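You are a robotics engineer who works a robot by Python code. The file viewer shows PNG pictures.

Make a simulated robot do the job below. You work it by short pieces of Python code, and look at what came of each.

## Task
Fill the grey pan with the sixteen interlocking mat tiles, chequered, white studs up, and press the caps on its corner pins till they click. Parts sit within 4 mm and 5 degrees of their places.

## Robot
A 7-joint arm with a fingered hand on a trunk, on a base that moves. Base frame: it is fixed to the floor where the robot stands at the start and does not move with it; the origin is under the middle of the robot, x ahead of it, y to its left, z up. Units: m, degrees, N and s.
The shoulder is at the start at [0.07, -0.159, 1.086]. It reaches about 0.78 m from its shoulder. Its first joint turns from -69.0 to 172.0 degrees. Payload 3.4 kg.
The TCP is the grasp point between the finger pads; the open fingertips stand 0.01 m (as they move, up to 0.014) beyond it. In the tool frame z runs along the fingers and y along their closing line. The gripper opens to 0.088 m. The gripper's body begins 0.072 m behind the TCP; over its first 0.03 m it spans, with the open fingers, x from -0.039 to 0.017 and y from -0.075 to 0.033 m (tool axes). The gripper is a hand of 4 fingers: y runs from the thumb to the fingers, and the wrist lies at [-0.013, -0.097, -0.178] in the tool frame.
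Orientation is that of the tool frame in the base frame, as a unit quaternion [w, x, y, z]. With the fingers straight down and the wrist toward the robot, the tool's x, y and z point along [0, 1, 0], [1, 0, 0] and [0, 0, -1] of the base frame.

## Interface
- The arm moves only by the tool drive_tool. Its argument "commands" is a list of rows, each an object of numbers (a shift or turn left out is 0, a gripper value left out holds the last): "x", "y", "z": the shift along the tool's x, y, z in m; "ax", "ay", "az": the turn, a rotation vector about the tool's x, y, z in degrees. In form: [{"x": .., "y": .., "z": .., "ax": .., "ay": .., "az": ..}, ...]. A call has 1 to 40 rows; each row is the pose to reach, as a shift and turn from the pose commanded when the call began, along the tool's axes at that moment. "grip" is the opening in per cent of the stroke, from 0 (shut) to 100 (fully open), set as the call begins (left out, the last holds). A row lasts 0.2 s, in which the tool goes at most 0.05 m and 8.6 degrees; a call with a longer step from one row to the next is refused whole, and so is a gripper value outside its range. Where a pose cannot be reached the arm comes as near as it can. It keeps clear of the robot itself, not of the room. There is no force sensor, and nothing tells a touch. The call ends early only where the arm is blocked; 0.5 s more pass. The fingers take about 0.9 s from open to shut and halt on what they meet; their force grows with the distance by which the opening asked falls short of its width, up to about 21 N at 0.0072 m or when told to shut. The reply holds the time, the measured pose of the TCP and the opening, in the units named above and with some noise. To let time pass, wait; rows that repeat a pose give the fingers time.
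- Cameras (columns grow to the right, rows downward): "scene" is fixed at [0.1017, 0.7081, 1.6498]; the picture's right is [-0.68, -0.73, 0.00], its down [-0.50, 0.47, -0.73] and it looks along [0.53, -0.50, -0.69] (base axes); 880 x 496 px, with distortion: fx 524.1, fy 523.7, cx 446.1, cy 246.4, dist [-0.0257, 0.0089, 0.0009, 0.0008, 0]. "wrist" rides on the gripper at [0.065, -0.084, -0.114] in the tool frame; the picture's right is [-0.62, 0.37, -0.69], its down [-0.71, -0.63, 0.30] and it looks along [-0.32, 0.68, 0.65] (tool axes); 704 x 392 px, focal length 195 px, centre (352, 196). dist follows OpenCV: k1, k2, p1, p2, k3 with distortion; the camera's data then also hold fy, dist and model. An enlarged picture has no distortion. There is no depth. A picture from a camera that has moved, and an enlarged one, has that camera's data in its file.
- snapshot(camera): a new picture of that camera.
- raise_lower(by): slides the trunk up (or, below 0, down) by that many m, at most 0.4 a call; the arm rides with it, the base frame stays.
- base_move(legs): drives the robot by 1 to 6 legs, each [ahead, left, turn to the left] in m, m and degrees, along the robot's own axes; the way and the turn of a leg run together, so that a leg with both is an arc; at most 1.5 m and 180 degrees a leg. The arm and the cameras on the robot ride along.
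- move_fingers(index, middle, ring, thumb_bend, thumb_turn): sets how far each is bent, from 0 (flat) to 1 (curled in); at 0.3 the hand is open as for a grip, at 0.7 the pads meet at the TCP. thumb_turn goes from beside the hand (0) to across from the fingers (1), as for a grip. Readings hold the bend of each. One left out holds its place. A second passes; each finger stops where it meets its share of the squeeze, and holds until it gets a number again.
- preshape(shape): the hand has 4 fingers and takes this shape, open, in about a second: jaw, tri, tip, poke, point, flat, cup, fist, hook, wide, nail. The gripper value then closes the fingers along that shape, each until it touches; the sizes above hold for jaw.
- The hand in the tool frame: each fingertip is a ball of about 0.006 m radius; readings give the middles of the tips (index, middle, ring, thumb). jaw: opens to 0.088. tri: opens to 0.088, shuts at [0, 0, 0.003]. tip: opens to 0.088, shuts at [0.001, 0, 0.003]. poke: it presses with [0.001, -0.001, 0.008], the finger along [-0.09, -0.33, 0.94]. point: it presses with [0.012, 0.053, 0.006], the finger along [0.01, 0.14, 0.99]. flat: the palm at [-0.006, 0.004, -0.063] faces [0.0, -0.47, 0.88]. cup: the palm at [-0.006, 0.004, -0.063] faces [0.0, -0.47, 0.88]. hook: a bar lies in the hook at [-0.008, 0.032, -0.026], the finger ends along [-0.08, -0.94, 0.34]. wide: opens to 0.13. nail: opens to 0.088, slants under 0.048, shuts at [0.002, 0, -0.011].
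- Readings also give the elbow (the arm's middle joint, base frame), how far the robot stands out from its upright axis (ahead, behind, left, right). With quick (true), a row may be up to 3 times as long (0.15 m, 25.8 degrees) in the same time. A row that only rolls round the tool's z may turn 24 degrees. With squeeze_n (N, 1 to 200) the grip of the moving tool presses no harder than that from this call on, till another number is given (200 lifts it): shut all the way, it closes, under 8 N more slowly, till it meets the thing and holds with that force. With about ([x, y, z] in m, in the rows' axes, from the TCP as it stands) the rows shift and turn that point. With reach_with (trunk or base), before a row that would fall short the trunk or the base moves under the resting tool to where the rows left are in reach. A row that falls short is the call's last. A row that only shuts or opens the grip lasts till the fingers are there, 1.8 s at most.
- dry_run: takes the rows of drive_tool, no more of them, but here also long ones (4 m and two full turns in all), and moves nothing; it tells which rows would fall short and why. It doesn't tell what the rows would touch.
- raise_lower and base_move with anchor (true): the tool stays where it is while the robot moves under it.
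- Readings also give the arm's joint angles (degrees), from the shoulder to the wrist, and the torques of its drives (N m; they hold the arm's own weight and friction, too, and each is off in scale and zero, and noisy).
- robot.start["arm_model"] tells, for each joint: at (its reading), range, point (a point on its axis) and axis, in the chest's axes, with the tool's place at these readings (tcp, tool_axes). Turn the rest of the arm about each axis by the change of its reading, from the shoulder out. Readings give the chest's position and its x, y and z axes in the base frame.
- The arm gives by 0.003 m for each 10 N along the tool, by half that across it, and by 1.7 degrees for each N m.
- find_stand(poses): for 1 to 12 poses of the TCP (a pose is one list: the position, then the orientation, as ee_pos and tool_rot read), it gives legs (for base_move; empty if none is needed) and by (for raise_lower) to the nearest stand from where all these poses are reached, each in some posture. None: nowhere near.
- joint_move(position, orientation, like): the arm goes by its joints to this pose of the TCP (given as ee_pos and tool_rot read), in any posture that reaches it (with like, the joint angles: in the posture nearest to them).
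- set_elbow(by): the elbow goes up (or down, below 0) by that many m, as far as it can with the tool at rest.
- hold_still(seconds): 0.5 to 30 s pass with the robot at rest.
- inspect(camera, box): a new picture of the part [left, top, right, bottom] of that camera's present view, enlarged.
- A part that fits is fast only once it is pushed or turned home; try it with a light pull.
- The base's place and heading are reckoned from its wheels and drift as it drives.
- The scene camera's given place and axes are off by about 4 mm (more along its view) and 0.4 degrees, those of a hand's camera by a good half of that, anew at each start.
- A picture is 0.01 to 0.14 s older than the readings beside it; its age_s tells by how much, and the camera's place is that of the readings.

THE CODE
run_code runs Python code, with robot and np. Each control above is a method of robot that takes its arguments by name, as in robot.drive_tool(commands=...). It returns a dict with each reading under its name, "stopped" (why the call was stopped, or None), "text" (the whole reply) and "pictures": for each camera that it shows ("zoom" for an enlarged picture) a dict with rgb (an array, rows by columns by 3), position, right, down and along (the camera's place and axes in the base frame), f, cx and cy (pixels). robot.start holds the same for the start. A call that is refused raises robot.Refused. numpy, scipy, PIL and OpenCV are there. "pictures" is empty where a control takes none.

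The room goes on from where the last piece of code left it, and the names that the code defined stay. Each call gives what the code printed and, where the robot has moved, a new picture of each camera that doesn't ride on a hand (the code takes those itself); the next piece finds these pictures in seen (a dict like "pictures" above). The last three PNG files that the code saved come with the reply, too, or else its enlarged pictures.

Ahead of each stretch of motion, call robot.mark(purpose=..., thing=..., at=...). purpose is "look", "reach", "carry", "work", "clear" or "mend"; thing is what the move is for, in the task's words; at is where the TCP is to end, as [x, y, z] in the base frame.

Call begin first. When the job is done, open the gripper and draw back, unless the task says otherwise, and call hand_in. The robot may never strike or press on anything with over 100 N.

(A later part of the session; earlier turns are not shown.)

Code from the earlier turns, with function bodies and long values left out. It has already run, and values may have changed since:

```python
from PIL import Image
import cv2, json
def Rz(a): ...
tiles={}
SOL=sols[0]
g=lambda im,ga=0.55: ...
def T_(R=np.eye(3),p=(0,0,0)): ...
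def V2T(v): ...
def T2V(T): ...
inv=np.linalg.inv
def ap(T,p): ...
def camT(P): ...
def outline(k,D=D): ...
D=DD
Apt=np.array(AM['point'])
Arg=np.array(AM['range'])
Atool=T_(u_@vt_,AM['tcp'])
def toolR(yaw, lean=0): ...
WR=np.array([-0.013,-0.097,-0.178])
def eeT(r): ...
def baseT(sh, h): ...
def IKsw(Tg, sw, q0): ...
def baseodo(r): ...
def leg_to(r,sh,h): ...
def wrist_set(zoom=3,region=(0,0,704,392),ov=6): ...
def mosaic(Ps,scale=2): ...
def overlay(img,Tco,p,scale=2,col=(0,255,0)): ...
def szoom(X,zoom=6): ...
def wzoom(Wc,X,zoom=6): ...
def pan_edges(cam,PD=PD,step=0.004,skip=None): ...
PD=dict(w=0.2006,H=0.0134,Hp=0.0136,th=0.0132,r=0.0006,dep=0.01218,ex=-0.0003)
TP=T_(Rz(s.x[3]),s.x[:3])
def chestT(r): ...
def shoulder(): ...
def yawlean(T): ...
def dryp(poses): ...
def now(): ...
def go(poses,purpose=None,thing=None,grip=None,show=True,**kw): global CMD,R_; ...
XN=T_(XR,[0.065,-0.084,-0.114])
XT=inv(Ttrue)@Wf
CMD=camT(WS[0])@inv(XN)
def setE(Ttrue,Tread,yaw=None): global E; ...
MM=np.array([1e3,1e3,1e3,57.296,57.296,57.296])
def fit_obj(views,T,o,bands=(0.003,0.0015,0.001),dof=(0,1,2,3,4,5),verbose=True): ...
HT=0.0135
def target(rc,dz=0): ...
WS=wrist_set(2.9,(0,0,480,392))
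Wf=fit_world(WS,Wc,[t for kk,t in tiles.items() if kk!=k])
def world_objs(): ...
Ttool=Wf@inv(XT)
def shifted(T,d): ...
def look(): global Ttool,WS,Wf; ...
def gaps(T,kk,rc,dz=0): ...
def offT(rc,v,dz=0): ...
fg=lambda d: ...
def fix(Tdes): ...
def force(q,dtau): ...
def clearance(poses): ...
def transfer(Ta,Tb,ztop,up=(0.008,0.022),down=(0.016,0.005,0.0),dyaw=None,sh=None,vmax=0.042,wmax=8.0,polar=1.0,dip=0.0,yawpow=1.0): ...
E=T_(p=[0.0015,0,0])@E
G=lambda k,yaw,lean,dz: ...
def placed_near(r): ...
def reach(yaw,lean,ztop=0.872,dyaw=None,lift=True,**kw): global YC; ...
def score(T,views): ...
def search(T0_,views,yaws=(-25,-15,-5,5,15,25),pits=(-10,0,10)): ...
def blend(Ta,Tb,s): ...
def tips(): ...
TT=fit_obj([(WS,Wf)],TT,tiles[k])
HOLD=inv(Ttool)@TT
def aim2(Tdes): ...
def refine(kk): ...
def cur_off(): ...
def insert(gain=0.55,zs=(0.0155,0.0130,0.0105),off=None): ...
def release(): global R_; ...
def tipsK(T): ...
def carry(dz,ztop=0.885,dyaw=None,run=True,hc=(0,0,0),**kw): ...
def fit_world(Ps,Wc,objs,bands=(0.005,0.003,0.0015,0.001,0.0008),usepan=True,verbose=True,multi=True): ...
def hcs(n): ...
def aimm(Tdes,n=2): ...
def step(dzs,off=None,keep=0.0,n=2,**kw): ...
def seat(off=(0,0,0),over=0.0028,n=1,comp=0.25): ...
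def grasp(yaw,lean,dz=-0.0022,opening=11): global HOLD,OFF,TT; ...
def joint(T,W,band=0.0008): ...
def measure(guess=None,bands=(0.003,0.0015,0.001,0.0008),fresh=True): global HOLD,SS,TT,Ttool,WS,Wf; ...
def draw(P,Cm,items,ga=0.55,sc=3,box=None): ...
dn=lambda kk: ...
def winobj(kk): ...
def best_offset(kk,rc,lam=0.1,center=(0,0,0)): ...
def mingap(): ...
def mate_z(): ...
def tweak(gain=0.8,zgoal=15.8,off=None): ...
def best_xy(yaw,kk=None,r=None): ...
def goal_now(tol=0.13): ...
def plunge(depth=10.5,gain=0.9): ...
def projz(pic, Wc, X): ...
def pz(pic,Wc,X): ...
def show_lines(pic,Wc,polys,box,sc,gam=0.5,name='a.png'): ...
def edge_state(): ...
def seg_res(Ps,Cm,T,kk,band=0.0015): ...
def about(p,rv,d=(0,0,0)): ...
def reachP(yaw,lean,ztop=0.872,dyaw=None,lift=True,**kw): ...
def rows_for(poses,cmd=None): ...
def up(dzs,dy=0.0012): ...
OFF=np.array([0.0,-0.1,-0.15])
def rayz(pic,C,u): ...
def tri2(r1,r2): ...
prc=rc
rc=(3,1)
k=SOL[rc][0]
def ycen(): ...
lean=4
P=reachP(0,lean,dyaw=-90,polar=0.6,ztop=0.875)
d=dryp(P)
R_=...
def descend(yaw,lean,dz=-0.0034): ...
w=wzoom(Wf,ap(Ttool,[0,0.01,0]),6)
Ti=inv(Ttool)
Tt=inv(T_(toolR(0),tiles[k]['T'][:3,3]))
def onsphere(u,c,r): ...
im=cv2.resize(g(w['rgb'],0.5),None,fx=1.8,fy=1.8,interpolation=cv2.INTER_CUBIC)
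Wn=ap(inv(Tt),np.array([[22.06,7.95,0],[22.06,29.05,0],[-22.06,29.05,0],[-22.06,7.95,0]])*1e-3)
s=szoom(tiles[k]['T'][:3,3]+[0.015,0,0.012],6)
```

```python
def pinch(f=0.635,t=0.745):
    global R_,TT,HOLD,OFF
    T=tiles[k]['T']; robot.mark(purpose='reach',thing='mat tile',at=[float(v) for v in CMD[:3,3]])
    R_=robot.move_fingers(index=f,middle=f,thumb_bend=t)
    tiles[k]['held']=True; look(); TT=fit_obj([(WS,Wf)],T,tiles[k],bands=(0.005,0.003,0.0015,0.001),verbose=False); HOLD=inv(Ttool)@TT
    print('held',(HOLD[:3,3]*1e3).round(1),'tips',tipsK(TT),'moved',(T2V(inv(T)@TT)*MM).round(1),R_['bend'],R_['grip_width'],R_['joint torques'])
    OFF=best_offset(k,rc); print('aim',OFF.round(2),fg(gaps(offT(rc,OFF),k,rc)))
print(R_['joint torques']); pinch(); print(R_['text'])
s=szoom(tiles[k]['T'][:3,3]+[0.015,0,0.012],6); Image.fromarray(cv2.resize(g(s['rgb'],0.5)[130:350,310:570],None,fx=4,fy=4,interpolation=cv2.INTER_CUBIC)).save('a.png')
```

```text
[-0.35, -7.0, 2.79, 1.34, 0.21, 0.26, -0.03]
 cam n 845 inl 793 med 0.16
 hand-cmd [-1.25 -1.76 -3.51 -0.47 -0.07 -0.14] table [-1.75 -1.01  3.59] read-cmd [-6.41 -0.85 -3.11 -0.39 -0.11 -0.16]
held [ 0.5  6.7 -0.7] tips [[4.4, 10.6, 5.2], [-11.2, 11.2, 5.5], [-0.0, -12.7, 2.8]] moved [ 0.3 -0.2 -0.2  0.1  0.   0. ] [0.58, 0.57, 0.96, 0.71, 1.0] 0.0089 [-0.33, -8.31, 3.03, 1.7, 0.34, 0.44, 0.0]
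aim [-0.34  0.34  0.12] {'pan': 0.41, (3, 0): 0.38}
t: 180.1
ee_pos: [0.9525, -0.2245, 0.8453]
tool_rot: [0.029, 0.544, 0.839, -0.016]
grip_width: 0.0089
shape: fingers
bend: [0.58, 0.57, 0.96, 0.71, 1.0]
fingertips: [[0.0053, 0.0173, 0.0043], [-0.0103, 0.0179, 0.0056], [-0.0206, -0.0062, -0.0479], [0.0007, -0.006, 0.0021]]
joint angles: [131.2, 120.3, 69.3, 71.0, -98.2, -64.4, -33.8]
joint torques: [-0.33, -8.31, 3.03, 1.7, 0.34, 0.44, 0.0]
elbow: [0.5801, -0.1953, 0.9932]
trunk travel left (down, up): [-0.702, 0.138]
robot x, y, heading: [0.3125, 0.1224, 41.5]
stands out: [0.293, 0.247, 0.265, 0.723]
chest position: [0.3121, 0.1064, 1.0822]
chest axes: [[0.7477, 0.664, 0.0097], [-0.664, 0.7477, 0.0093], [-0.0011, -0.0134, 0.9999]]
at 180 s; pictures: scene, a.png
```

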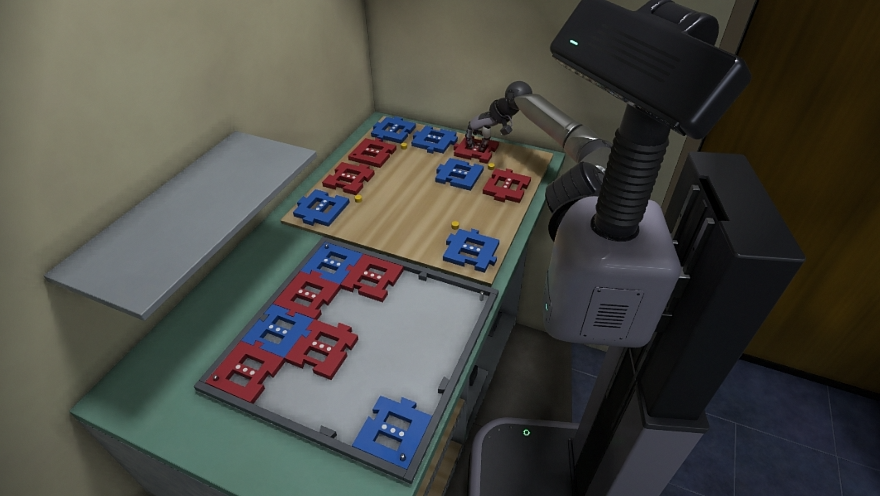

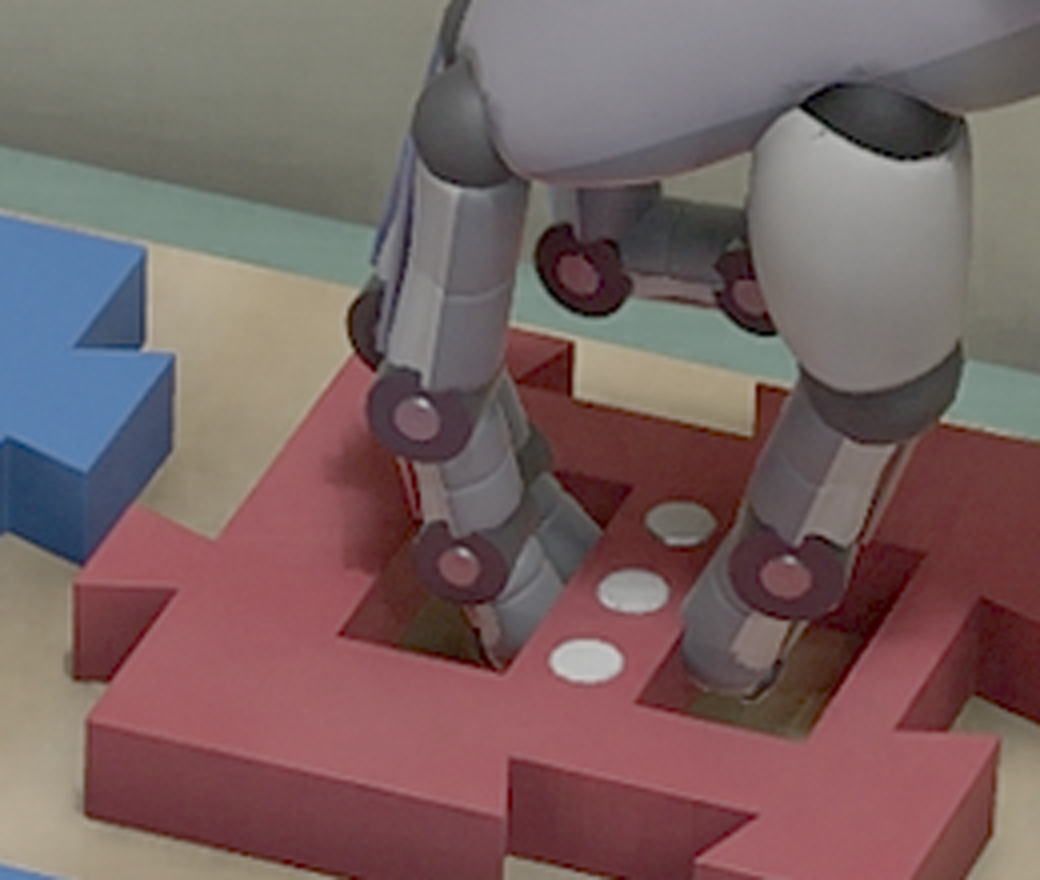

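```python
Cb=inv(baseodo(R_))@chestT(R_)
def chest_at(sh,h,dzt=0): return shifted(baseT(sh,h)@Cb,[0,0,dzt])
def sol(Tw,sh,h,sw,dzt=0,q0=None):
    Tg_=inv(chest_at(sh,h,dzt))@Tw; W_=ap(Tg_,inv(Atool)[:3,:3]@Apt[5]+inv(Atool)[:3,3]); 
    y=yawlean(Tw)[0]; wv=ap(Tw,WR)[:2]-sh; az=np.degrees(np.arctan2(wv[1],wv[0])); rel=y-az
    q0=[110,40,20,90,-70,-50,35-rel] if q0 is None else q0
    q=IKsw(Tg_,sw,q0)
    if q is None: return None,-99,rel
    return q,float(np.minimum(q-Arg[:,0],Arg[:,1]-q).min()),rel
def Pl(r,y,l): return T_(toolR(y,l),target(r)[:3,3]+toolR(y)@[0,-0.007,0])
def Pk(kk,y,l): return T_(toolR(y,l),np.array([[1.057,0.926,0.795,0.664][kk[0]],[-0.208,-0.339,-0.47,-0.601][kk[1]],0.846])+toolR(y)@[0,-0.007,0])
jobs={'pl31':Pl((3,1),-90,4),'pl20':Pl((2,0),-90,4),'pl10':Pl((1,0),-90,4),'pk00':Pk((0,0),0,4),'pk32':Pk((3,2),0,4),'pk30':Pk((3,0),-90,4),'pl21':Pl((2,1),90,4)}
for sh,h,dzt in (((0.5,0.05),48,0),((0.49,0.05),40,0.1),((0.38,0.08),20,0)):
    print(sh,h,dzt,baseT(sh,h)[:2,3])
    for n_,Tw in jobs.items():
        out=[]
        for sw in (-30,0,30,60,85):
            q,m,rel=sol(Tw,np.array(sh),h,sw,dzt); out.append('-' if q is None else '%d(j%d,q7 %d)'%(m,np.minimum(q-Arg[:,0],Arg[:,1]-q).argmin()+1,q[6]))
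        print('  ',n_,round(rel),round(np.linalg.norm(ap(Tw,WR)[:2]-sh),3),out)
```

```text
(0.5, 0.05) 48 0 [0.335  0.1044]
   pl31 -146 0.24 ['-8(j2,q7 127)', '3(j7,q7 168)', '-22(j7,q7 194)', '-36(j7,q7 208)', '-42(j7,q7 214)']
   pl20 -142 0.379 ['-3(j2,q7 130)', '15(j7,q7 156)', '-4(j7,q7 176)', '-17(j7,q7 189)', '-22(j7,q7 194)']
   pl10 -132 0.448 ['8(j2,q7 125)', '25(j7,q7 146)', '10(j7,q7 161)', '1(j7,q7 170)', '-3(j6,q7 172)']
   pk00 30 0.522 ['43(j1,q7 -74)', '16(j1,q7 -58)', '33(j3,q7 -23)', '41(j2,q7 -3)', '39(j2,q7 0)']
   pk32 83 0.524 ['-179(j4,q7 72)', '-179(j4,q7 77)', '-187(j5,q7 87)', '-275(j4,q7 103)', '-248(j5,q7 103)']
   pk30 -47 0.225 ['-44(j7,q7 216)', '-10(j1,q7 162)', '-43(j1,q7 145)', '-74(j1,q7 130)', '-99(j1,q7 116)']
   pl21 92 0.234 ['3(j4,q7 5)', '3(j4,q7 5)', '-13(j1,q7 -143)', '3(j4,q7 -37)', '3(j4,q7 -30)']
(0.49, 0.05) 40 0.1 [0.3342 0.1268]
   pl31 -144 0.245 ['-15(j2,q7 127)', '-7(j7,q7 179)', '-30(j7,q7 202)', '-37(j7,q7 209)', '-37(j7,q7 209)']
   pl20 -141 0.386 ['-8(j2,q7 133)', '11(j7,q7 160)', '-6(j7,q7 178)', '-15(j7,q7 187)', '-17(j7,q7 189)']
   pl10 -131 0.455 ['4(j2,q7 129)', '22(j2,q7 148)', '9(j7,q7 162)', '3(j7,q7 168)', '3(j7,q7 168)']
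   pk00 29 0.53 ['38(j4,q7 107)', '19(j5,q7 120)', '-32(j5,q7 146)', '28(j3,q7 -15)', '-9(j1,q7 -11)']
   pk32 82 0.525 ['36(j2,q7 -120)', '24(j2,q7 -114)', '13(j2,q7 -101)', '4(j2,q7 -85)', '0(j2,q7 -75)']
   pk30 -48 0.232 ['-48(j7,q7 220)', '-10(j7,q7 182)', '-46(j1,q7 159)', '10(j2,q7 139)', '-3(j2,q7 121)']
   pl21 92 0.244 ['15(j4,q7 -7)', '15(j4,q7 -16)', '15(j4,q7 -25)', '15(j4,q7 -28)', '15(j4,q7 -35)']
(0.38, 0.08) 20 0 [0.2598 0.2055]
   pl31 -124 0.304 ['-11(j2,q7 120)', '15(j2,q7 155)', '-2(j7,q7 174)', '-10(j7,q7 182)', '-12(j7,q7 184)']
   pl20 -127 0.444 ['-11(j2,q7 122)', '9(j2,q7 143)', '13(j7,q7 158)', '5(j7,q7 166)', '-2(j6,q7 168)']
   pl10 -121 0.527 ['0(j2,q7 117)', '13(j2,q7 130)', '23(j6,q7 139)', '11(j6,q7 143)', '0(j6,q7 142)']
   pk00 27 0.642 ['-', '-', '-', '-', '-']
   pk32 72 0.579 ['-', '-', '-', '-', '-']
   pk30 -57 0.338 ['27(j4,q7 97)', '16(j1,q7 132)', '-8(j1,q7 131)', '-47(j1,q7 123)', '14(j6,q7 113)']
   pl21 96 0.356 ['14(j7,q7 -157)', '23(j7,q7 -148)', '23(j1,q7 -115)', '24(j1,q7 -69)', '-81(j1,q7 -53)']
at 180 s; pictures: none, as the robot has not moved
```

```python
def mapped(T,sh,h,dzt=0): return shifted(E@baseodo(R_)@inv(baseT(sh,h))@T,[0,0,-dzt])
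def chain_dry(seq,sh,h,dzt=0,sub=4):
    P=[];cur=now(); lab=[]
    for nm,T,dy in seq:
        Tm=mapped(T,sh,h,dzt)
        ya=yawlean(cur)[0]; yb=yawlean(Tm)[0]; d=yb-ya
        if dy is not None: d=dy+((d-dy+180)%360-180)
        p=transfer(cur,Tm,0.885-dzt,up=(0.02,),down=(0.02,0),dyaw=d); p=p[2::sub][:-1]+[p[-1]]; P+=p; lab+=[nm]*len(p); cur=Tm
    t=dryp(P); import re
    m=re.match(r'would fall short: row ([\d, ]+)',t)
    return ([lab[int(i)-1] for i in m.group(1).replace(' ','').strip(',').split(',')],t[17:150]) if m else t
for sh,h,dzt in (((0.5,0.05),48,0),((0.49,0.05),40,0),((0.49,0.07),40,0),((0.44,0.08),30,0),((0.40,0.10),20,0),((0.38,0.08),20,0),((0.36,0.12),17.5,0)):
    print(sh,h,dzt,chain_dry([('pl31',jobs['pl31'],-100)],sh,h,dzt,sub=2))
```

```text
(0.5, 0.05) 48 0 every row is in reach
(0.49, 0.05) 40 0 every row is in reach
(0.49, 0.07) 40 0 every row is in reach
(0.44, 0.08) 30 0 every row is in reach
(0.4, 0.1) 20 0 every row is in reach
(0.38, 0.08) 20 0 every row is in reach
(0.36, 0.12) 17.5 0 every row is in reach
at 180 s; pictures: scene
```

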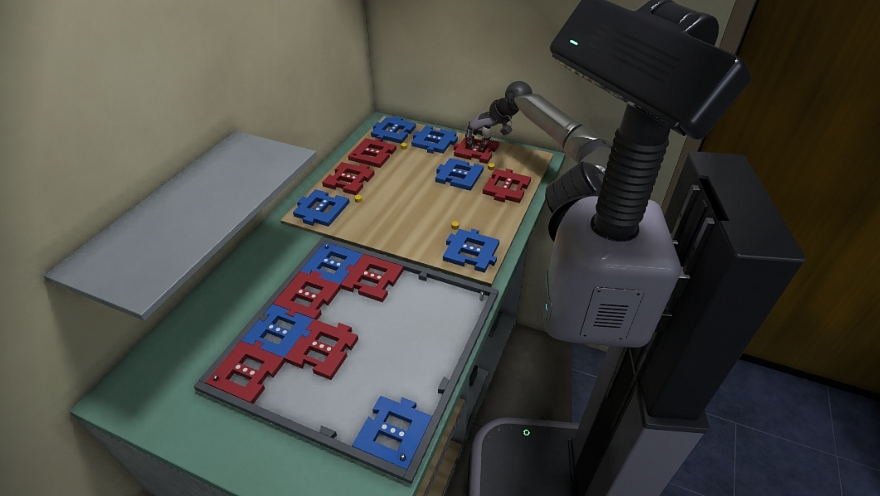

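```python
for sh,h,dzt in (((0.5,0.05),48,0),((0.49,0.05),40,0),((0.49,0.04),40,0.06)):
    print(sh,h,dzt)
    for ex in (8,16,24,35):
        print('  pl31 -',ex,chain_dry([('pl31',Pl((3,1),-90-ex,4),-120)],sh,h,dzt,sub=2))
    for seq in ([('pl31',jobs['pl31'],-100),('pk00',jobs['pk00'],90),('pl10',jobs['pl10'],-90)],[('pk32',jobs['pk32'],-30),('pl20',jobs['pl20'],-90)],[('pl20',jobs['pl20'],-100),('pk30',jobs['pk30'],0),('pl21',jobs['pl21'],180)]):
        try: print('  ',[s_[0] for s_ in seq],chain_dry(seq,sh,h,dzt,sub=3))
        except Exception as e: print('  ERR',str(e)[:100])
```

```text
(0.5, 0.05) 48 0
  pl31 - 8 every row is in reach
  pl31 - 16 every row is in reach
  pl31 - 24 every row is in reach
  pl31 - 35 (['pl31', 'pl31', 'pl31', 'pl31', 'pl31'], ' row 7, 8, 9, 10, 11 (row 7: joint 3, 6 at its end (1 is at the shoulder); short by 0.024 m and 5.0 degrees; another posture of the a')
   ['pl31', 'pk00', 'pl10'] (['pl10'], " row 17 (row 17: the arm would meet the robot's body; short by 0.048 m and 6.0 degrees; another posture of the arm reaches the last p")
   ['pk32', 'pl20'] every row is in reach
   ['pl20', 'pk30', 'pl21'] (['pl21', 'pl21', 'pl21', 'pl21', 'pl21', 'pl21', 'pl21', 'pl21'], ' row 12, 13, 14, 15, 16, 17, 18, 19 (row 12: joint 4 at its end (1 is at the shoulder); short by 0.018 m and 5.0 degrees; another pos')
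(0.49, 0.05) 40 0
  pl31 - 8 every row is in reach
  pl31 - 16 every row is in reach
  pl31 - 24 every row is in reach
  pl31 - 35 every row is in reach
   ['pl31', 'pk00', 'pl10'] every row is in reach
   ['pk32', 'pl20'] every row is in reach
   ['pl20', 'pk30', 'pl21'] every row is in reach
(0.49, 0.04) 40 0.06
  pl31 - 8 every row is in reach
  pl31 - 16 every row is in reach
  pl31 - 24 every row is in reach
  pl31 - 35 every row is in reach
   ['pl31', 'pk00', 'pl10'] every row is in reach
   ['pk32', 'pl20'] every row is in reach
   ['pl20', 'pk30', 'pl21'] every row is in reach
at 180 s; pictures: scene
```

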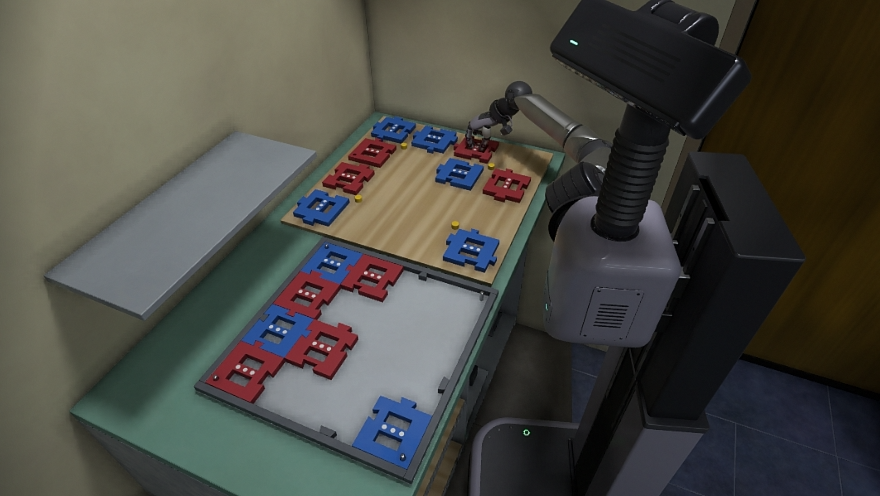

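```python
L2=((0.478,0.035),40)
for seq in ([('pl31',jobs['pl31'],-100),('pk00',jobs['pk00'],90),('pl10',jobs['pl10'],-90)],[('pk32',jobs['pk32'],-30),('pl20',jobs['pl20'],-90)],[('pl20',jobs['pl20'],-100),('pk30',jobs['pk30'],0),('pl21',jobs['pl21'],180)]):
    print('  ',[s_[0] for s_ in seq],chain_dry(seq,*L2,0,sub=3))
leg,rel=leg_to(R_,*L2); print(leg)
Tb=mapped(offT(rc,OFF,0.045)@inv(HOLD),*L2); print(Tb[:3,3],yawlean(Tb))
P=transfer(now(),Tb,0.885,up=(0.010,0.026),down=(0.0,),dyaw=-112,polar=0.7); d=dryp(P); print(len(P),d,clearance(P))
if d.startswith('every'):
    go(P,'carry','mat tile'); look(); T=fit_obj([(WS,Wf)],Ttool@HOLD,tiles[k],bands=(0.005,0.003,0.0015,0.001)); Hn=inv(Ttool)@T
    print('slip',(T2V(inv(HOLD)@Hn)*MM).round(2),'hold',(Hn[:3,3]*1e3).round(1),tipsK(T),R_['bend'],R_['elbow']); HOLD=Hn; TT=T
```

```text
['pl31', 'pk00', 'pl10'] every row is in reach
   ['pk32', 'pl20'] every row is in reach
   ['pl20', 'pk30', 'pl21'] every row is in reach
[0.04735959176098205, 0.13417463802812601, 22.558450019247154]
[ 0.6473 -0.1095  0.882 ] (np.float64(-112.3150326963949), np.float64(3.8725970021015073))
19 every row is in reach 0.0626356744471103
t 185.1 ee-cmd [-0.4  2.1  1.5] [-0.1   0.43  0.02] w 0.0083 q [152.0, 2.6, 18.4, 134.4, -31.5, -60.3, 173.3]
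 cam n 513 inl 479 med 0.17
 hand-cmd [-2.11 -2.65  1.27 -0.11  0.45 -0.02] table [-1.02  3.28 -1.14] read-cmd [-1.59  2.47  2.8  -0.07  0.49 -0.05]
 obj n [72] med 0.16 inl 61 sd [0.05 0.04 0.07 0.1  0.15 0.09]
slip [ 2.05  0.71 -0.71  2.87  8.08 -6.85] hold [1.3 8.8 0. ] [[3.6, 10.0, 5.0], [-11.7, 8.8, 6.7], [0.9, -12.2, 1.9]] [0.57, 0.56, 0.96, 0.73, 1.0] [0.5883, 0.1472, 1.3163]
at 185 s; pictures: scene, 1430_zoom.png, 1431_zoom.png, 1432_zoom.png
```

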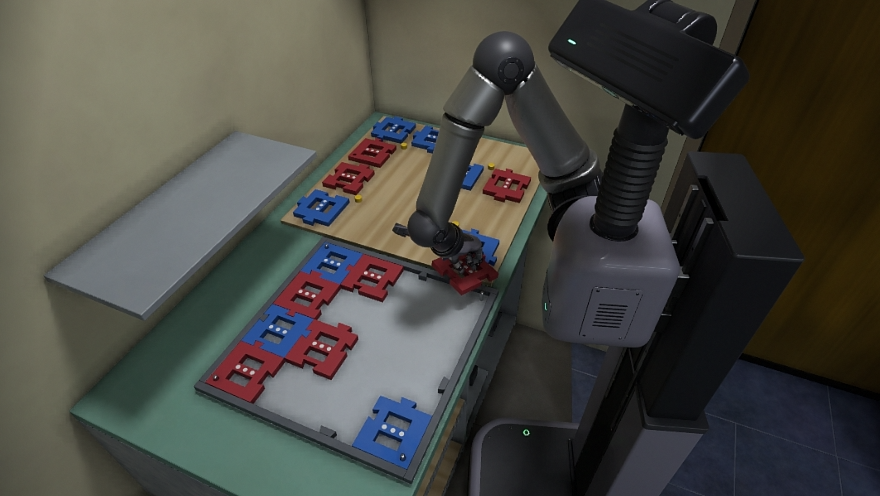

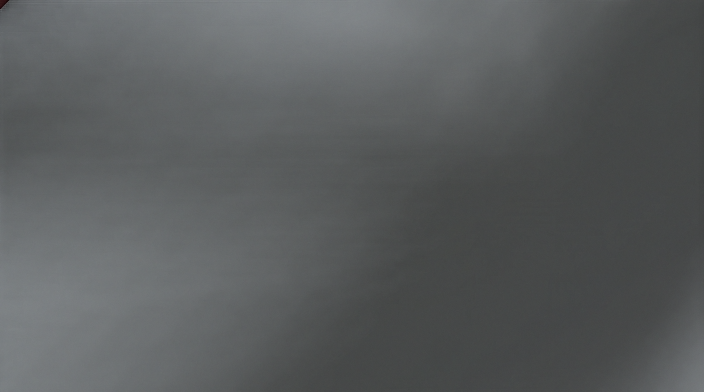

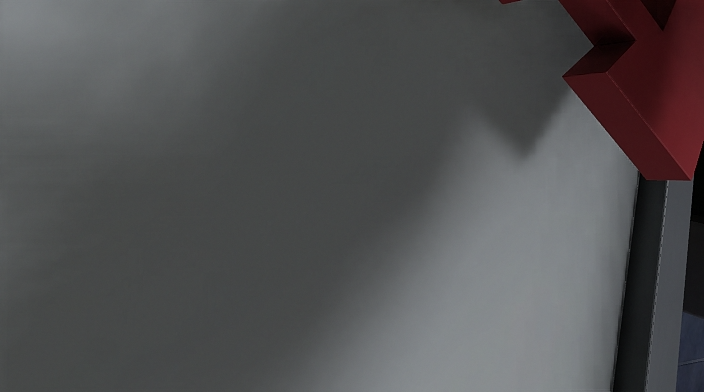

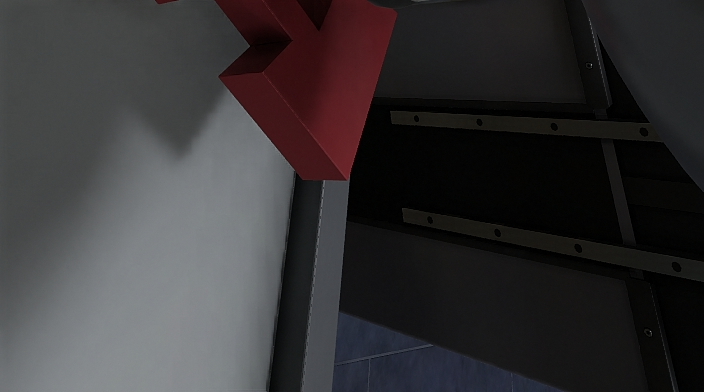

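```python
measure(); print((HOLD[:3,3]*1e3).round(1),tipsK(TT),R_['fingertips']); print('tile tilt',np.degrees(np.arccos(TT[2,2])),TT[:3,2], 'rel hand',(T2V(inv(T_(toolR(yawlean(Ttool)[0],0)))@T_(Ttool[:3,:3]))*MM).round(1), yawlean(Ttool), np.degrees(np.arctan2(TT[1,0],TT[0,0])))
w=wzoom(Wf,ap(Ttool,[0,0.01,0]),5); Image.fromarray(cv2.resize(g(w['rgb'],0.45),None,fx=1.6,fy=1.6,interpolation=cv2.INTER_CUBIC)).save('b.png')
Image.fromarray(g(szoom(TT[:3,3],6)['rgb'],0.5)).save('c.png')
```

```text
hand-cmd [-2.12 -2.67  1.31 -0.11  0.46 -0.02] slip [ 0.07 -0.25 -0.16 -0.02  0.03 -0.04] n 154 159
 TILE (3, 1) [  10.21 -259.92   42.62    7.31   -4.87  -29.22]  wrist only [  10.21 -259.97   42.63] tq [7.99, 0.65, 0.49, -2.01]
[1.  8.8 0.2] [[3.9, 9.9, 4.9], [-11.5, 8.8, 6.6], [1.2, -12.2, 1.8]] [[0.0052, 0.0187, 0.0049], [-0.01, 0.0175, 0.0075], [-0.0206, -0.0062, -0.0479], [0.0023, -0.0034, 0.0018]]
tile tilt 8.68879436688121 [-0.1128 -0.1005  0.9885] rel hand [ 0.   0.   0.  -0.4 -3.4  0. ] (np.float64(-112.28502608433811), np.float64(3.4119096255457944)) -119.07910642010117
at 185 s; pictures: a.png, b.png, c.png
```

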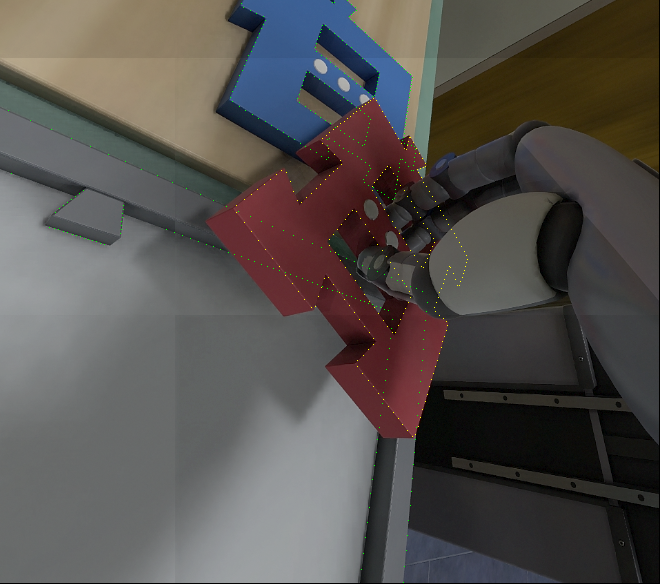

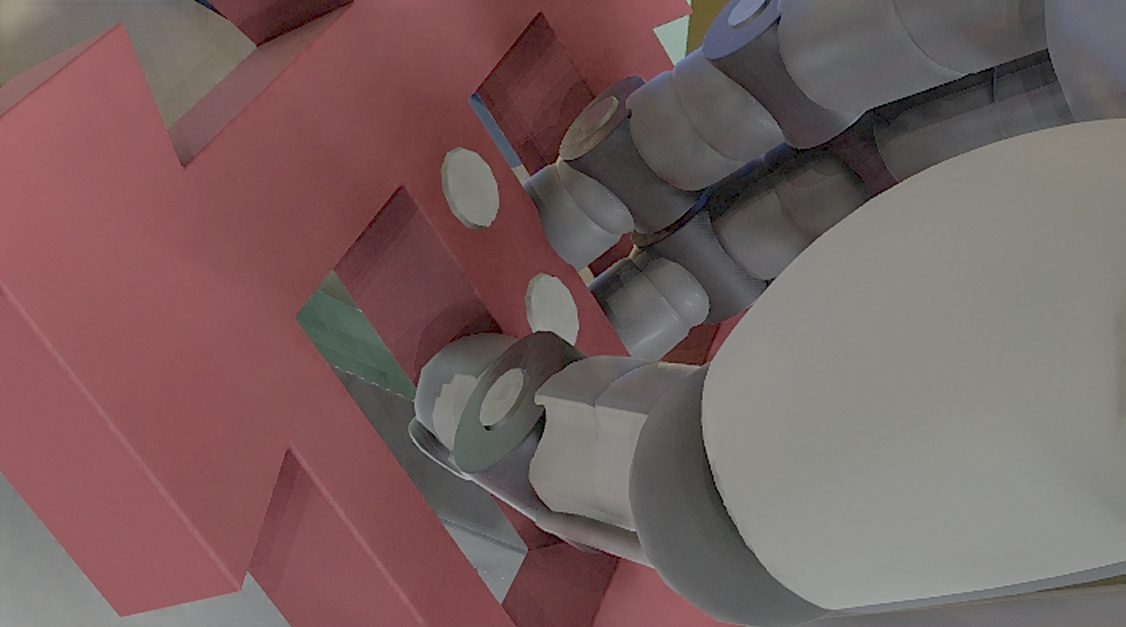

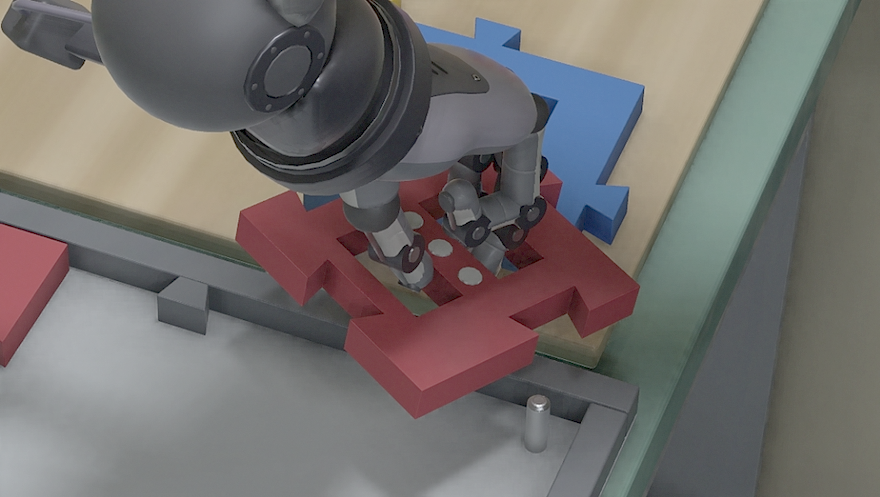

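```python
def drive(sh,h,purpose='carry',thing='mat tile'):
    global R_,CMD,E,WS,Wf,Ttool
    leg,rel=leg_to(R_,sh,h); B0=baseodo(R_); Cr=inv(B0)@CMD; off=inv(now())@Ttool
    robot.mark(purpose=purpose,thing=thing,at=[float(v) for v in (B0@rel@Cr)[:3,3]])
    R_=robot.base_move(legs=[leg]); print(leg,R_['stopped'],[l for l in R_['text'].split('\n') if l.split(':')[0] not in R_],R_['t'],R_['robot x, y, heading'])
    CMD=baseodo(R_)@Cr; print('ee-cmd',(T2V(inv(CMD)@eeT(R_))*MM).round(1))
    WS=wrist_set(2.9,(0,0,480,392))
    Wf=fit_world(WS,E@camT(WS[0])@inv(XN)@XT,[t for t in tiles.values() if not t.get('held')],bands=(0.014,0.009,0.005,0.003,0.0015,0.001)); Ttool=Wf@inv(XT)
    print('true-cmd',((Ttool[:3,3]-now()[:3,3])*1e3).round(1),(T2V(inv(now())@Ttool)*MM).round(2))
    im=g(mosaic(WS),0.7)
    for t in world_objs(): overlay(im,inv(Wf)@t['T'],t['p'])
    overlay(im,inv(Wf)@TP,pan_edges(ap(inv(TP),Wf[:3,3]),PD)[0]); Image.fromarray(im[:,:960]).save('a.png')
    return off
off=drive(*L2)
```

```text
[0.04735959176098205, 0.13417463802812601, 22.558450019247154] stopped in leg 1: the robot was blocked (the scanner: something stands in the base's way); the commanded pose is now the measured one [] 188.0 [0.3021, 0.1394, 45.1]
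ee-cmd [-0.  -2.   1.6 -0.1  0.3 -0.1]
 cam n 393 inl 347 med 0.23
true-cmd [ 0.9  5.8 -0.9] [-0.96 -5.83  0.93 -0.13  0.36 -0.06]
at 188 s; pictures: scene, a.png
```

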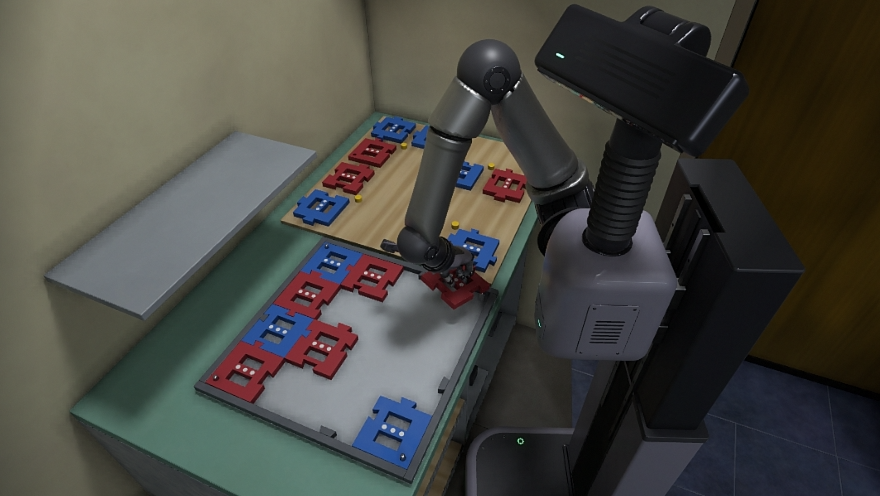

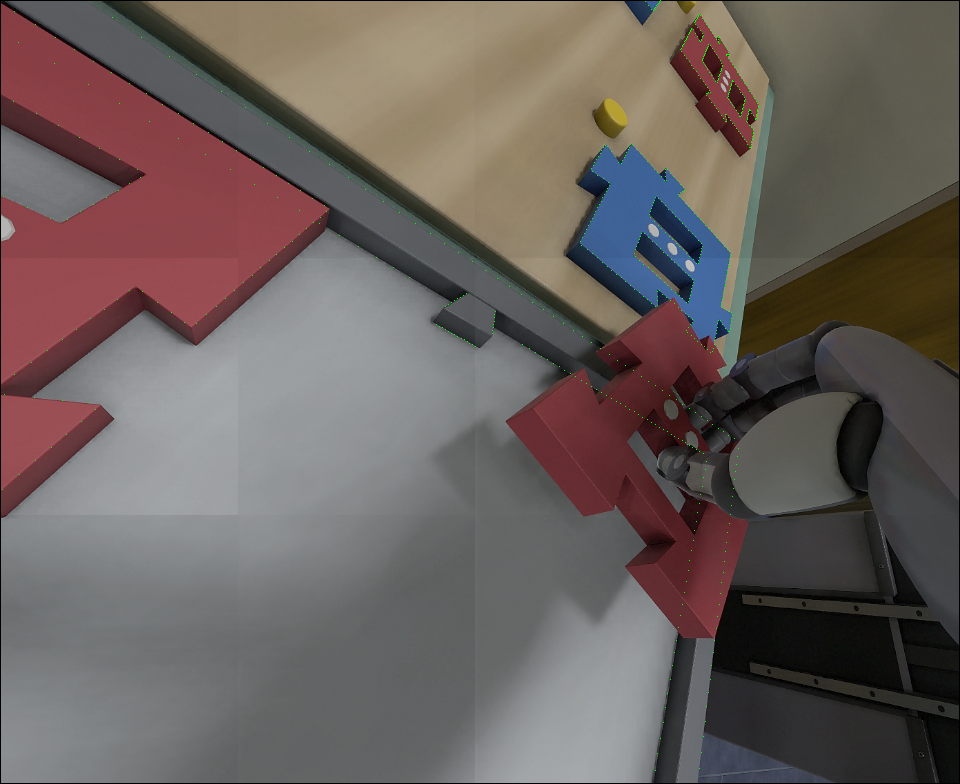

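```python
B=E@baseodo(R_); print(B[:2,3],np.degrees(np.arctan2(B[1,0],B[0,0])),shoulder(),R_['stands out'] if 'stands out' in R_ else R_.keys()); print(R_['text'])
print({a:b for a,b in robot.start.items() if a not in ('pictures','arm_model','text')})
s=robot.inspect(camera='scene',box=[420,300,780,496])['pictures']['zoom']; Image.fromarray(g(s['rgb'],0.55)).save('a.png'); print(s['f'],s['cx'],s['cy'])
Image.fromarray(g(robot.start['pictures']['scene']['rgb'],0.6)).save('b.png')
```

```text
[ 0.3424 -0.008 ] 21.041549980752848 [ 0.4648 -0.1312] [0.403, 0.245, 0.25, 0.247]
t: 188.0
ee_pos: [0.6075, 0.2093, 0.8808]
tool_rot: [0.005, 0.998, 0.047, -0.031]
grip_width: 0.0083
shape: fingers
bend: [0.57, 0.56, 0.96, 0.73, 1.0]
fingertips: [[0.0052, 0.0187, 0.0049], [-0.01, 0.0175, 0.0075], [-0.0206, -0.0062, -0.0479], [0.0023, -0.0034, 0.0018]]
joint angles: [153.0, 3.4, 17.4, 136.3, -32.5, -59.1, 173.2]
joint torques: [7.44, 0.28, 0.15, -1.96, 0.14, -0.35, 0.02]
elbow: [0.5768, 0.1787, 1.3183]
trunk travel left (down, up): [-0.702, 0.138]
robot x, y, heading: [0.3021, 0.1394, 45.1]
stands out: [0.403, 0.245, 0.25, 0.247]
chest position: [0.3044, 0.1395, 1.0844]
chest axes: [[0.706, 0.7082, 0.0012], [-0.7082, 0.706, 0.0021], [0.0006, -0.0023, 1.0]]
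stopped in leg 1: the robot was blocked (the scanner: something stands in the base's way); the commanded pose is now the measured one
{'stopped': None, 't': 0.0, 'ee_pos': [0.4502, -0.384, 1.0205], 'tool_rot': [0.0, 0.707, 0.707, -0.001], 'grip_width': 0.0877, 'shape': 'jaw', 'bend': [0.3, 0.3, 0.3, 0.3, 0.97], 'fingertips': [[0.0047, 0.0493, 0.001], [-0.0093, 0.0498, 0.0035], [-0.0227, 0.0495, -0.0001], [0.0006, -0.0504, 0.0011]], 'joint angles': [159.7, 2.1, -42.9, 108.1, -120.2, 39.5, 98.5], 'joint torques': [7.92, -4.35, -1.5, -4.55, 0.5, 0.1, 0.02], 'elbow': [0.185, -0.1906, 1.3395], 'trunk travel left (down, up)': [-0.708, 0.132], 'robot x, y, heading': [0.0009, -0.0017, -0.2], 'stands out': [0.514, 0.226, 0.224, 0.443], 'chest position': [-0.0056, -0.0141, 1.0871], 'chest axes': [[1.0, 0.0002, 0.0051], [-0.0002, 0.9999, 0.0124], [-0.0051, -0.0124, 0.9999]]}
1268.1 63.6 -121.6
at 188 s; pictures: a.png, b.png
```

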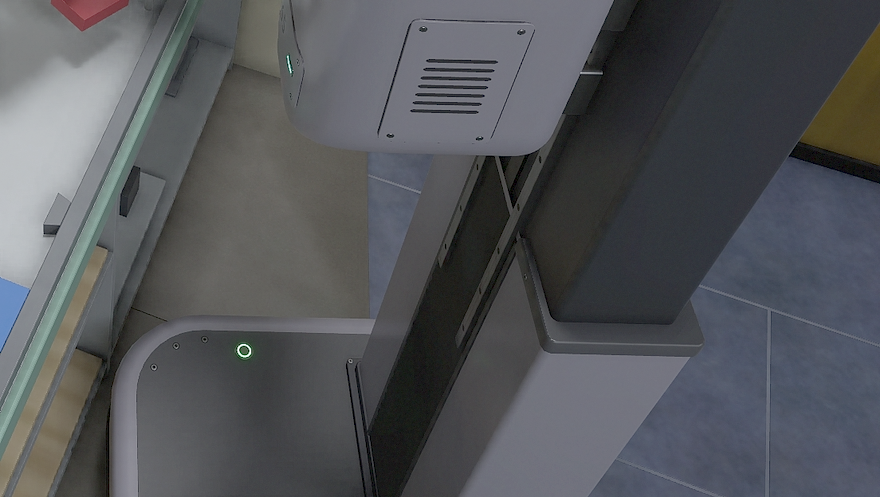

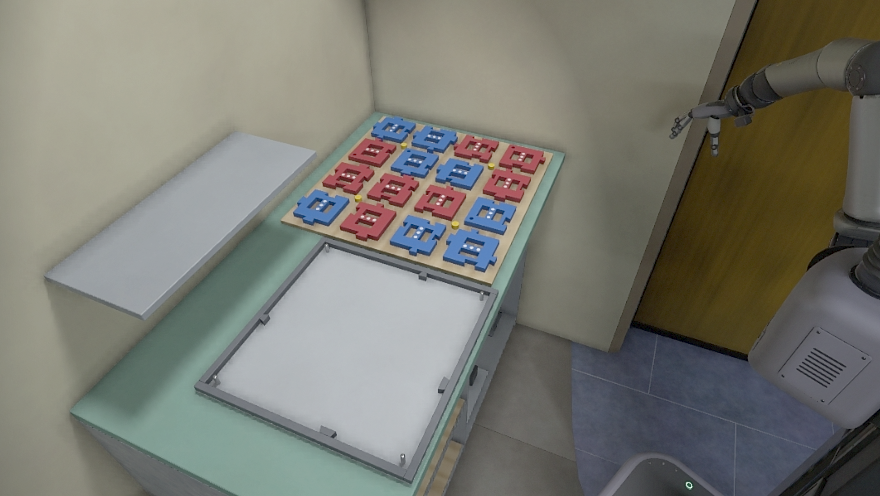

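```python
def legs_via(poses):
    B=E@baseodo(R_); legs=[]; tr=[]
    for Bn in poses:
        rel=inv(B)@Bn; th=np.arctan2(rel[1,0],rel[0,0])
        Vf=lambda t:np.eye(2) if abs(t)<1e-6 else np.array([[np.sin(t),np.cos(t)-1],[1-np.cos(t),np.sin(t)]])/t
        v=np.linalg.solve(Vf(th),rel[:2,3]); legs.append([float(v[0]),float(v[1]),float(np.degrees(th))])
        for s_ in np.linspace(0,1,6):
            M=B@T_(Rz(th*s_),np.r_[Vf(th*s_)@v*s_,0]); hh=np.arctan2(M[1,0],M[0,0]); tr.append(M[0,3]+0.121*(abs(np.cos(hh))+abs(np.sin(hh)))+0.104)
        B=Bn
    return legs,np.round(tr,3)
def drive(poses,purpose='carry',thing='mat tile',run=True):
    global R_,CMD,E,WS,Wf,Ttool
    legs,tr=legs_via(poses); print(np.round(legs,3).tolist(),tr)
    if not run: return
    B0=baseodo(R_); Cr=inv(B0)@CMD
    robot.mark(purpose=purpose,thing=thing,at=[float(v) for v in (inv(E)@poses[-1]@Cr)[:3,3]])
    R_=robot.base_move(legs=legs); print(R_['stopped'],R_['t'],R_['robot x, y, heading'])
    CMD=baseodo(R_)@Cr; print('ee-cmd',(T2V(inv(CMD)@eeT(R_))*MM).round(1))
    WS=wrist_set(2.9,(0,0,480,392))
    Wf=fit_world(WS,E@camT(WS[0])@inv(XN)@XT,[t for t in tiles.values() if not t.get('held')],bands=(0.014,0.009,0.005,0.003,0.0015,0.001)); Ttool=Wf@inv(XT)
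    print('true-cmd',((Ttool[:3,3]-now()[:3,3])*1e3).round(1),(T2V(inv(now())@Ttool)*MM).round(2))
    im=g(mosaic(WS),0.7)
    for t in world_objs(): overlay(im,inv(Wf)@t['T'],t['p'])
    overlay(im,inv(Wf)@TP,pan_edges(ap(inv(TP),Wf[:3,3]),PD)[0]); Image.fromarray(im[:,:960]).save('a.png')
CMD=eeT(R_)
L2=((0.474,0.035),40); Bg=baseT(*L2); print(Bg[:2,3])
drive([T_(Rz(np.radians(22)),[0.318,0.025,0]),Bg])
```

```text
[0.3182 0.1118]
[[-0.011, 0.04, 0.958], [0.045, 0.075, 18.0]] [0.603 0.598 0.594 0.589 0.584 0.58  0.58  0.586 0.59  0.593 0.594 0.593]
None 190.3 [0.2323, 0.2437, 63.9]
ee-cmd [-2.6  3.7  0.4 -0.1  0.1 -0.1]
 cam n 814 inl 749 med 0.16
true-cmd [-4.4  1.4  0.5] [-4.45 -1.39 -0.26 -0.18  0.02 -0.55]
at 190 s; pictures: scene, a.png
```

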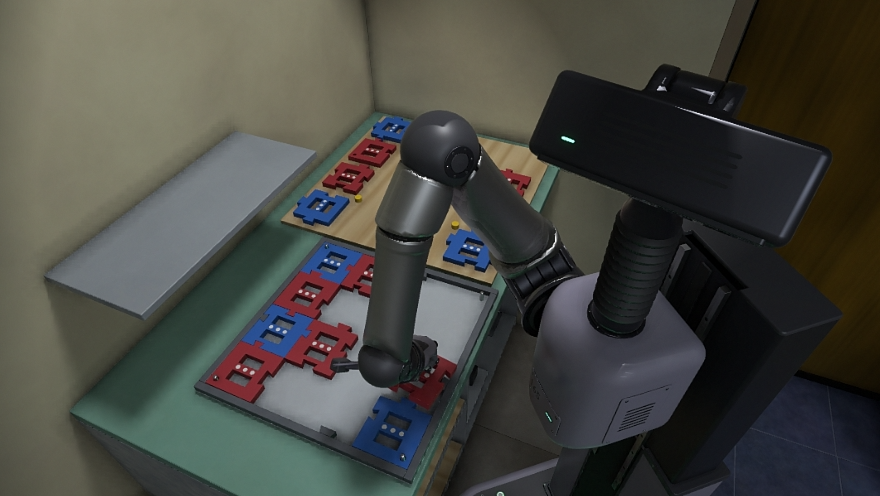

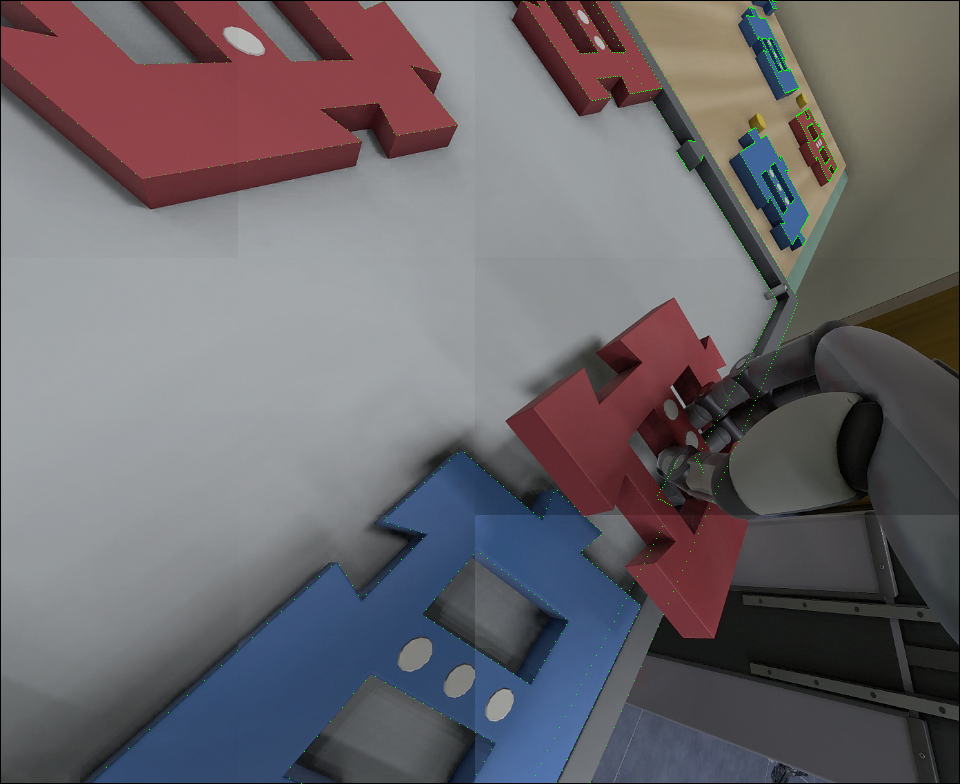

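```python
setE(Ttool@inv(V2T(np.array([-0.5,-1.5,0.5,0,0.2,0])/MM)),CMD); print(shoulder())
measure(); print((HOLD[:3,3]*1e3).round(1),tipsK(TT),R_['bend'],R_['joint angles']); print(OFF,fg(gaps(offT(rc,OFF),k,rc)))
print(((ap(offT(rc,OFF),outline(k,D))-target(rc)[:3,3])[:,:2]*1e3).round(1).tolist())
Tn=aimm(offT(rc,OFF,0.0),1); print(yawlean(Tn),ap(Tn,WR),ap(Tn,[0.065,-0.084,-0.114]),dryp([aimm(offT(rc,OFF,z),1) for z in (0.03,0.015,0)]))
```

```text
E -23.5 [ 0.0075 -0.0182  0.0007] tilt [-0.14  0.18]
[0.4741 0.0369]
 hand-cmd [-0.53 -1.48  0.55 -0.13  0.04 -0.01] slip [-0.02  0.09 -0.    0.02  0.06 -0.02] n 156 87
 TILE (3, 1) [-5.2   4.72 42.74  7.97 -3.19 -6.29]  wrist only [-5.18  4.68 42.75] tq [7.99, 0.49, 0.19, -1.78]
[1.1 8.8 0.2] [[3.8, 10.0, 4.9], [-11.6, 8.8, 6.5], [1.1, -12.2, 1.8]] [0.57, 0.56, 0.96, 0.73, 1.0] [152.9, 3.4, 17.2, 136.3, -32.6, -58.9, 173.2]
[-0.3426  0.3407  0.117 ] {'pan': 0.41, (3, 0): 0.38}
[[49.4, -49.2], [19.3, -49.3], [23.3, -61.3], [4.3, -61.3], [8.3, -49.3], [-49.9, -49.4], [-49.9, -25.2], [-38.0, -29.2], [-38.0, 1.7], [-50.0, -2.3], [-50.1, 49.9], [-11.9, 50.0], [-15.9, 38.0], [15.1, 38.0], [11.0, 50.0], [49.2, 50.1], [49.3, 25.9], [37.3, 29.9], [37.3, -1.1], [49.3, 3.0]]
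(np.float64(-82.60192014640828), np.float64(7.395576226705154)) [0.626  0.2743 1.0005] [0.6976 0.2601 0.9296] every row is in reach
at 190 s; pictures: scene, a.png
```

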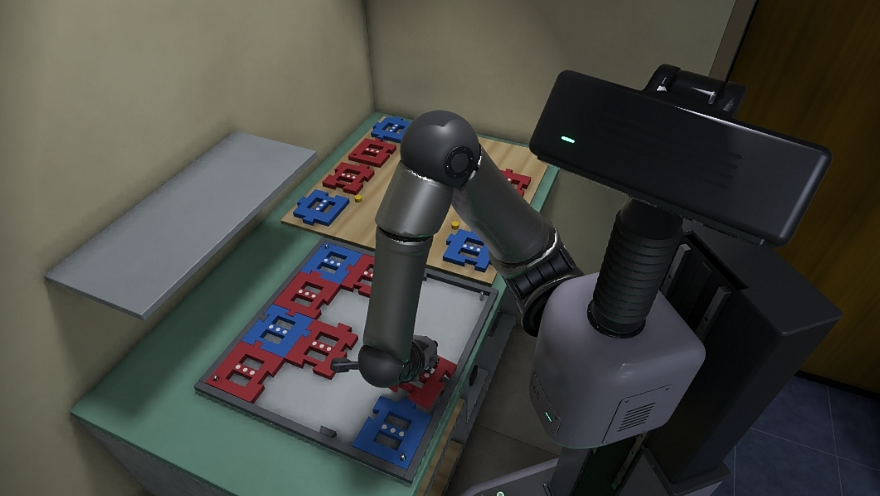

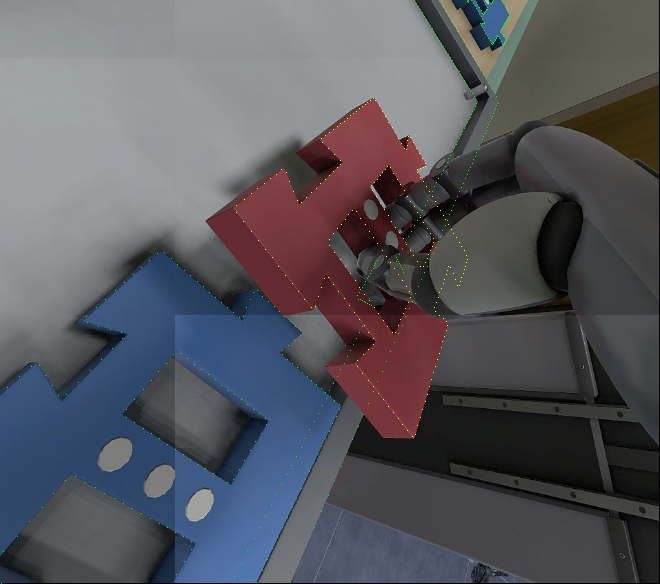

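```python
Tf=aimm(offT(rc,OFF,0.0175),1); T0=now()
P=[shifted(blend(T0,Tf,s_) if False else T0@V2T(T2V(inv(T0)@Tf)*s_),[0,0,z]) for s_,z in ((0.3,0.003),(0.7,0.005),(1,0.004),(1,0))]
print(dryp(P)); go(P,'carry','mat tile'); measure(); print(cur_off().round(2),fg(gaps(TT,k,rc,-HT)),np.round(mate_z(),1))
```

```text
every row is in reach
t 192.5 ee-cmd [-1.4  3.4  2.5] [-0.22  0.   -0.02] w 0.0083 q [144.2, -7.3, 14.6, 130.7, -29.6, -58.5, 164.3]
 hand-cmd [ 1.83 -1.43  1.05 -0.28 -0.07  0.05] slip [ 0.05 -0.02 -0.03 -0.02  0.02 -0.02] n 162 96
 TILE (3, 1) [ 1.92  0.42 16.71 -0.15  0.11  0.05]  wrist only [ 1.94  0.46 16.75] tq [8.87, 1.53, -0.88, -1.21]
[1.9  0.39 0.05] {'pan': -0.22, (3, 0): -1.76} [16.5 16.9]
at 192 s; pictures: scene, a.png
```

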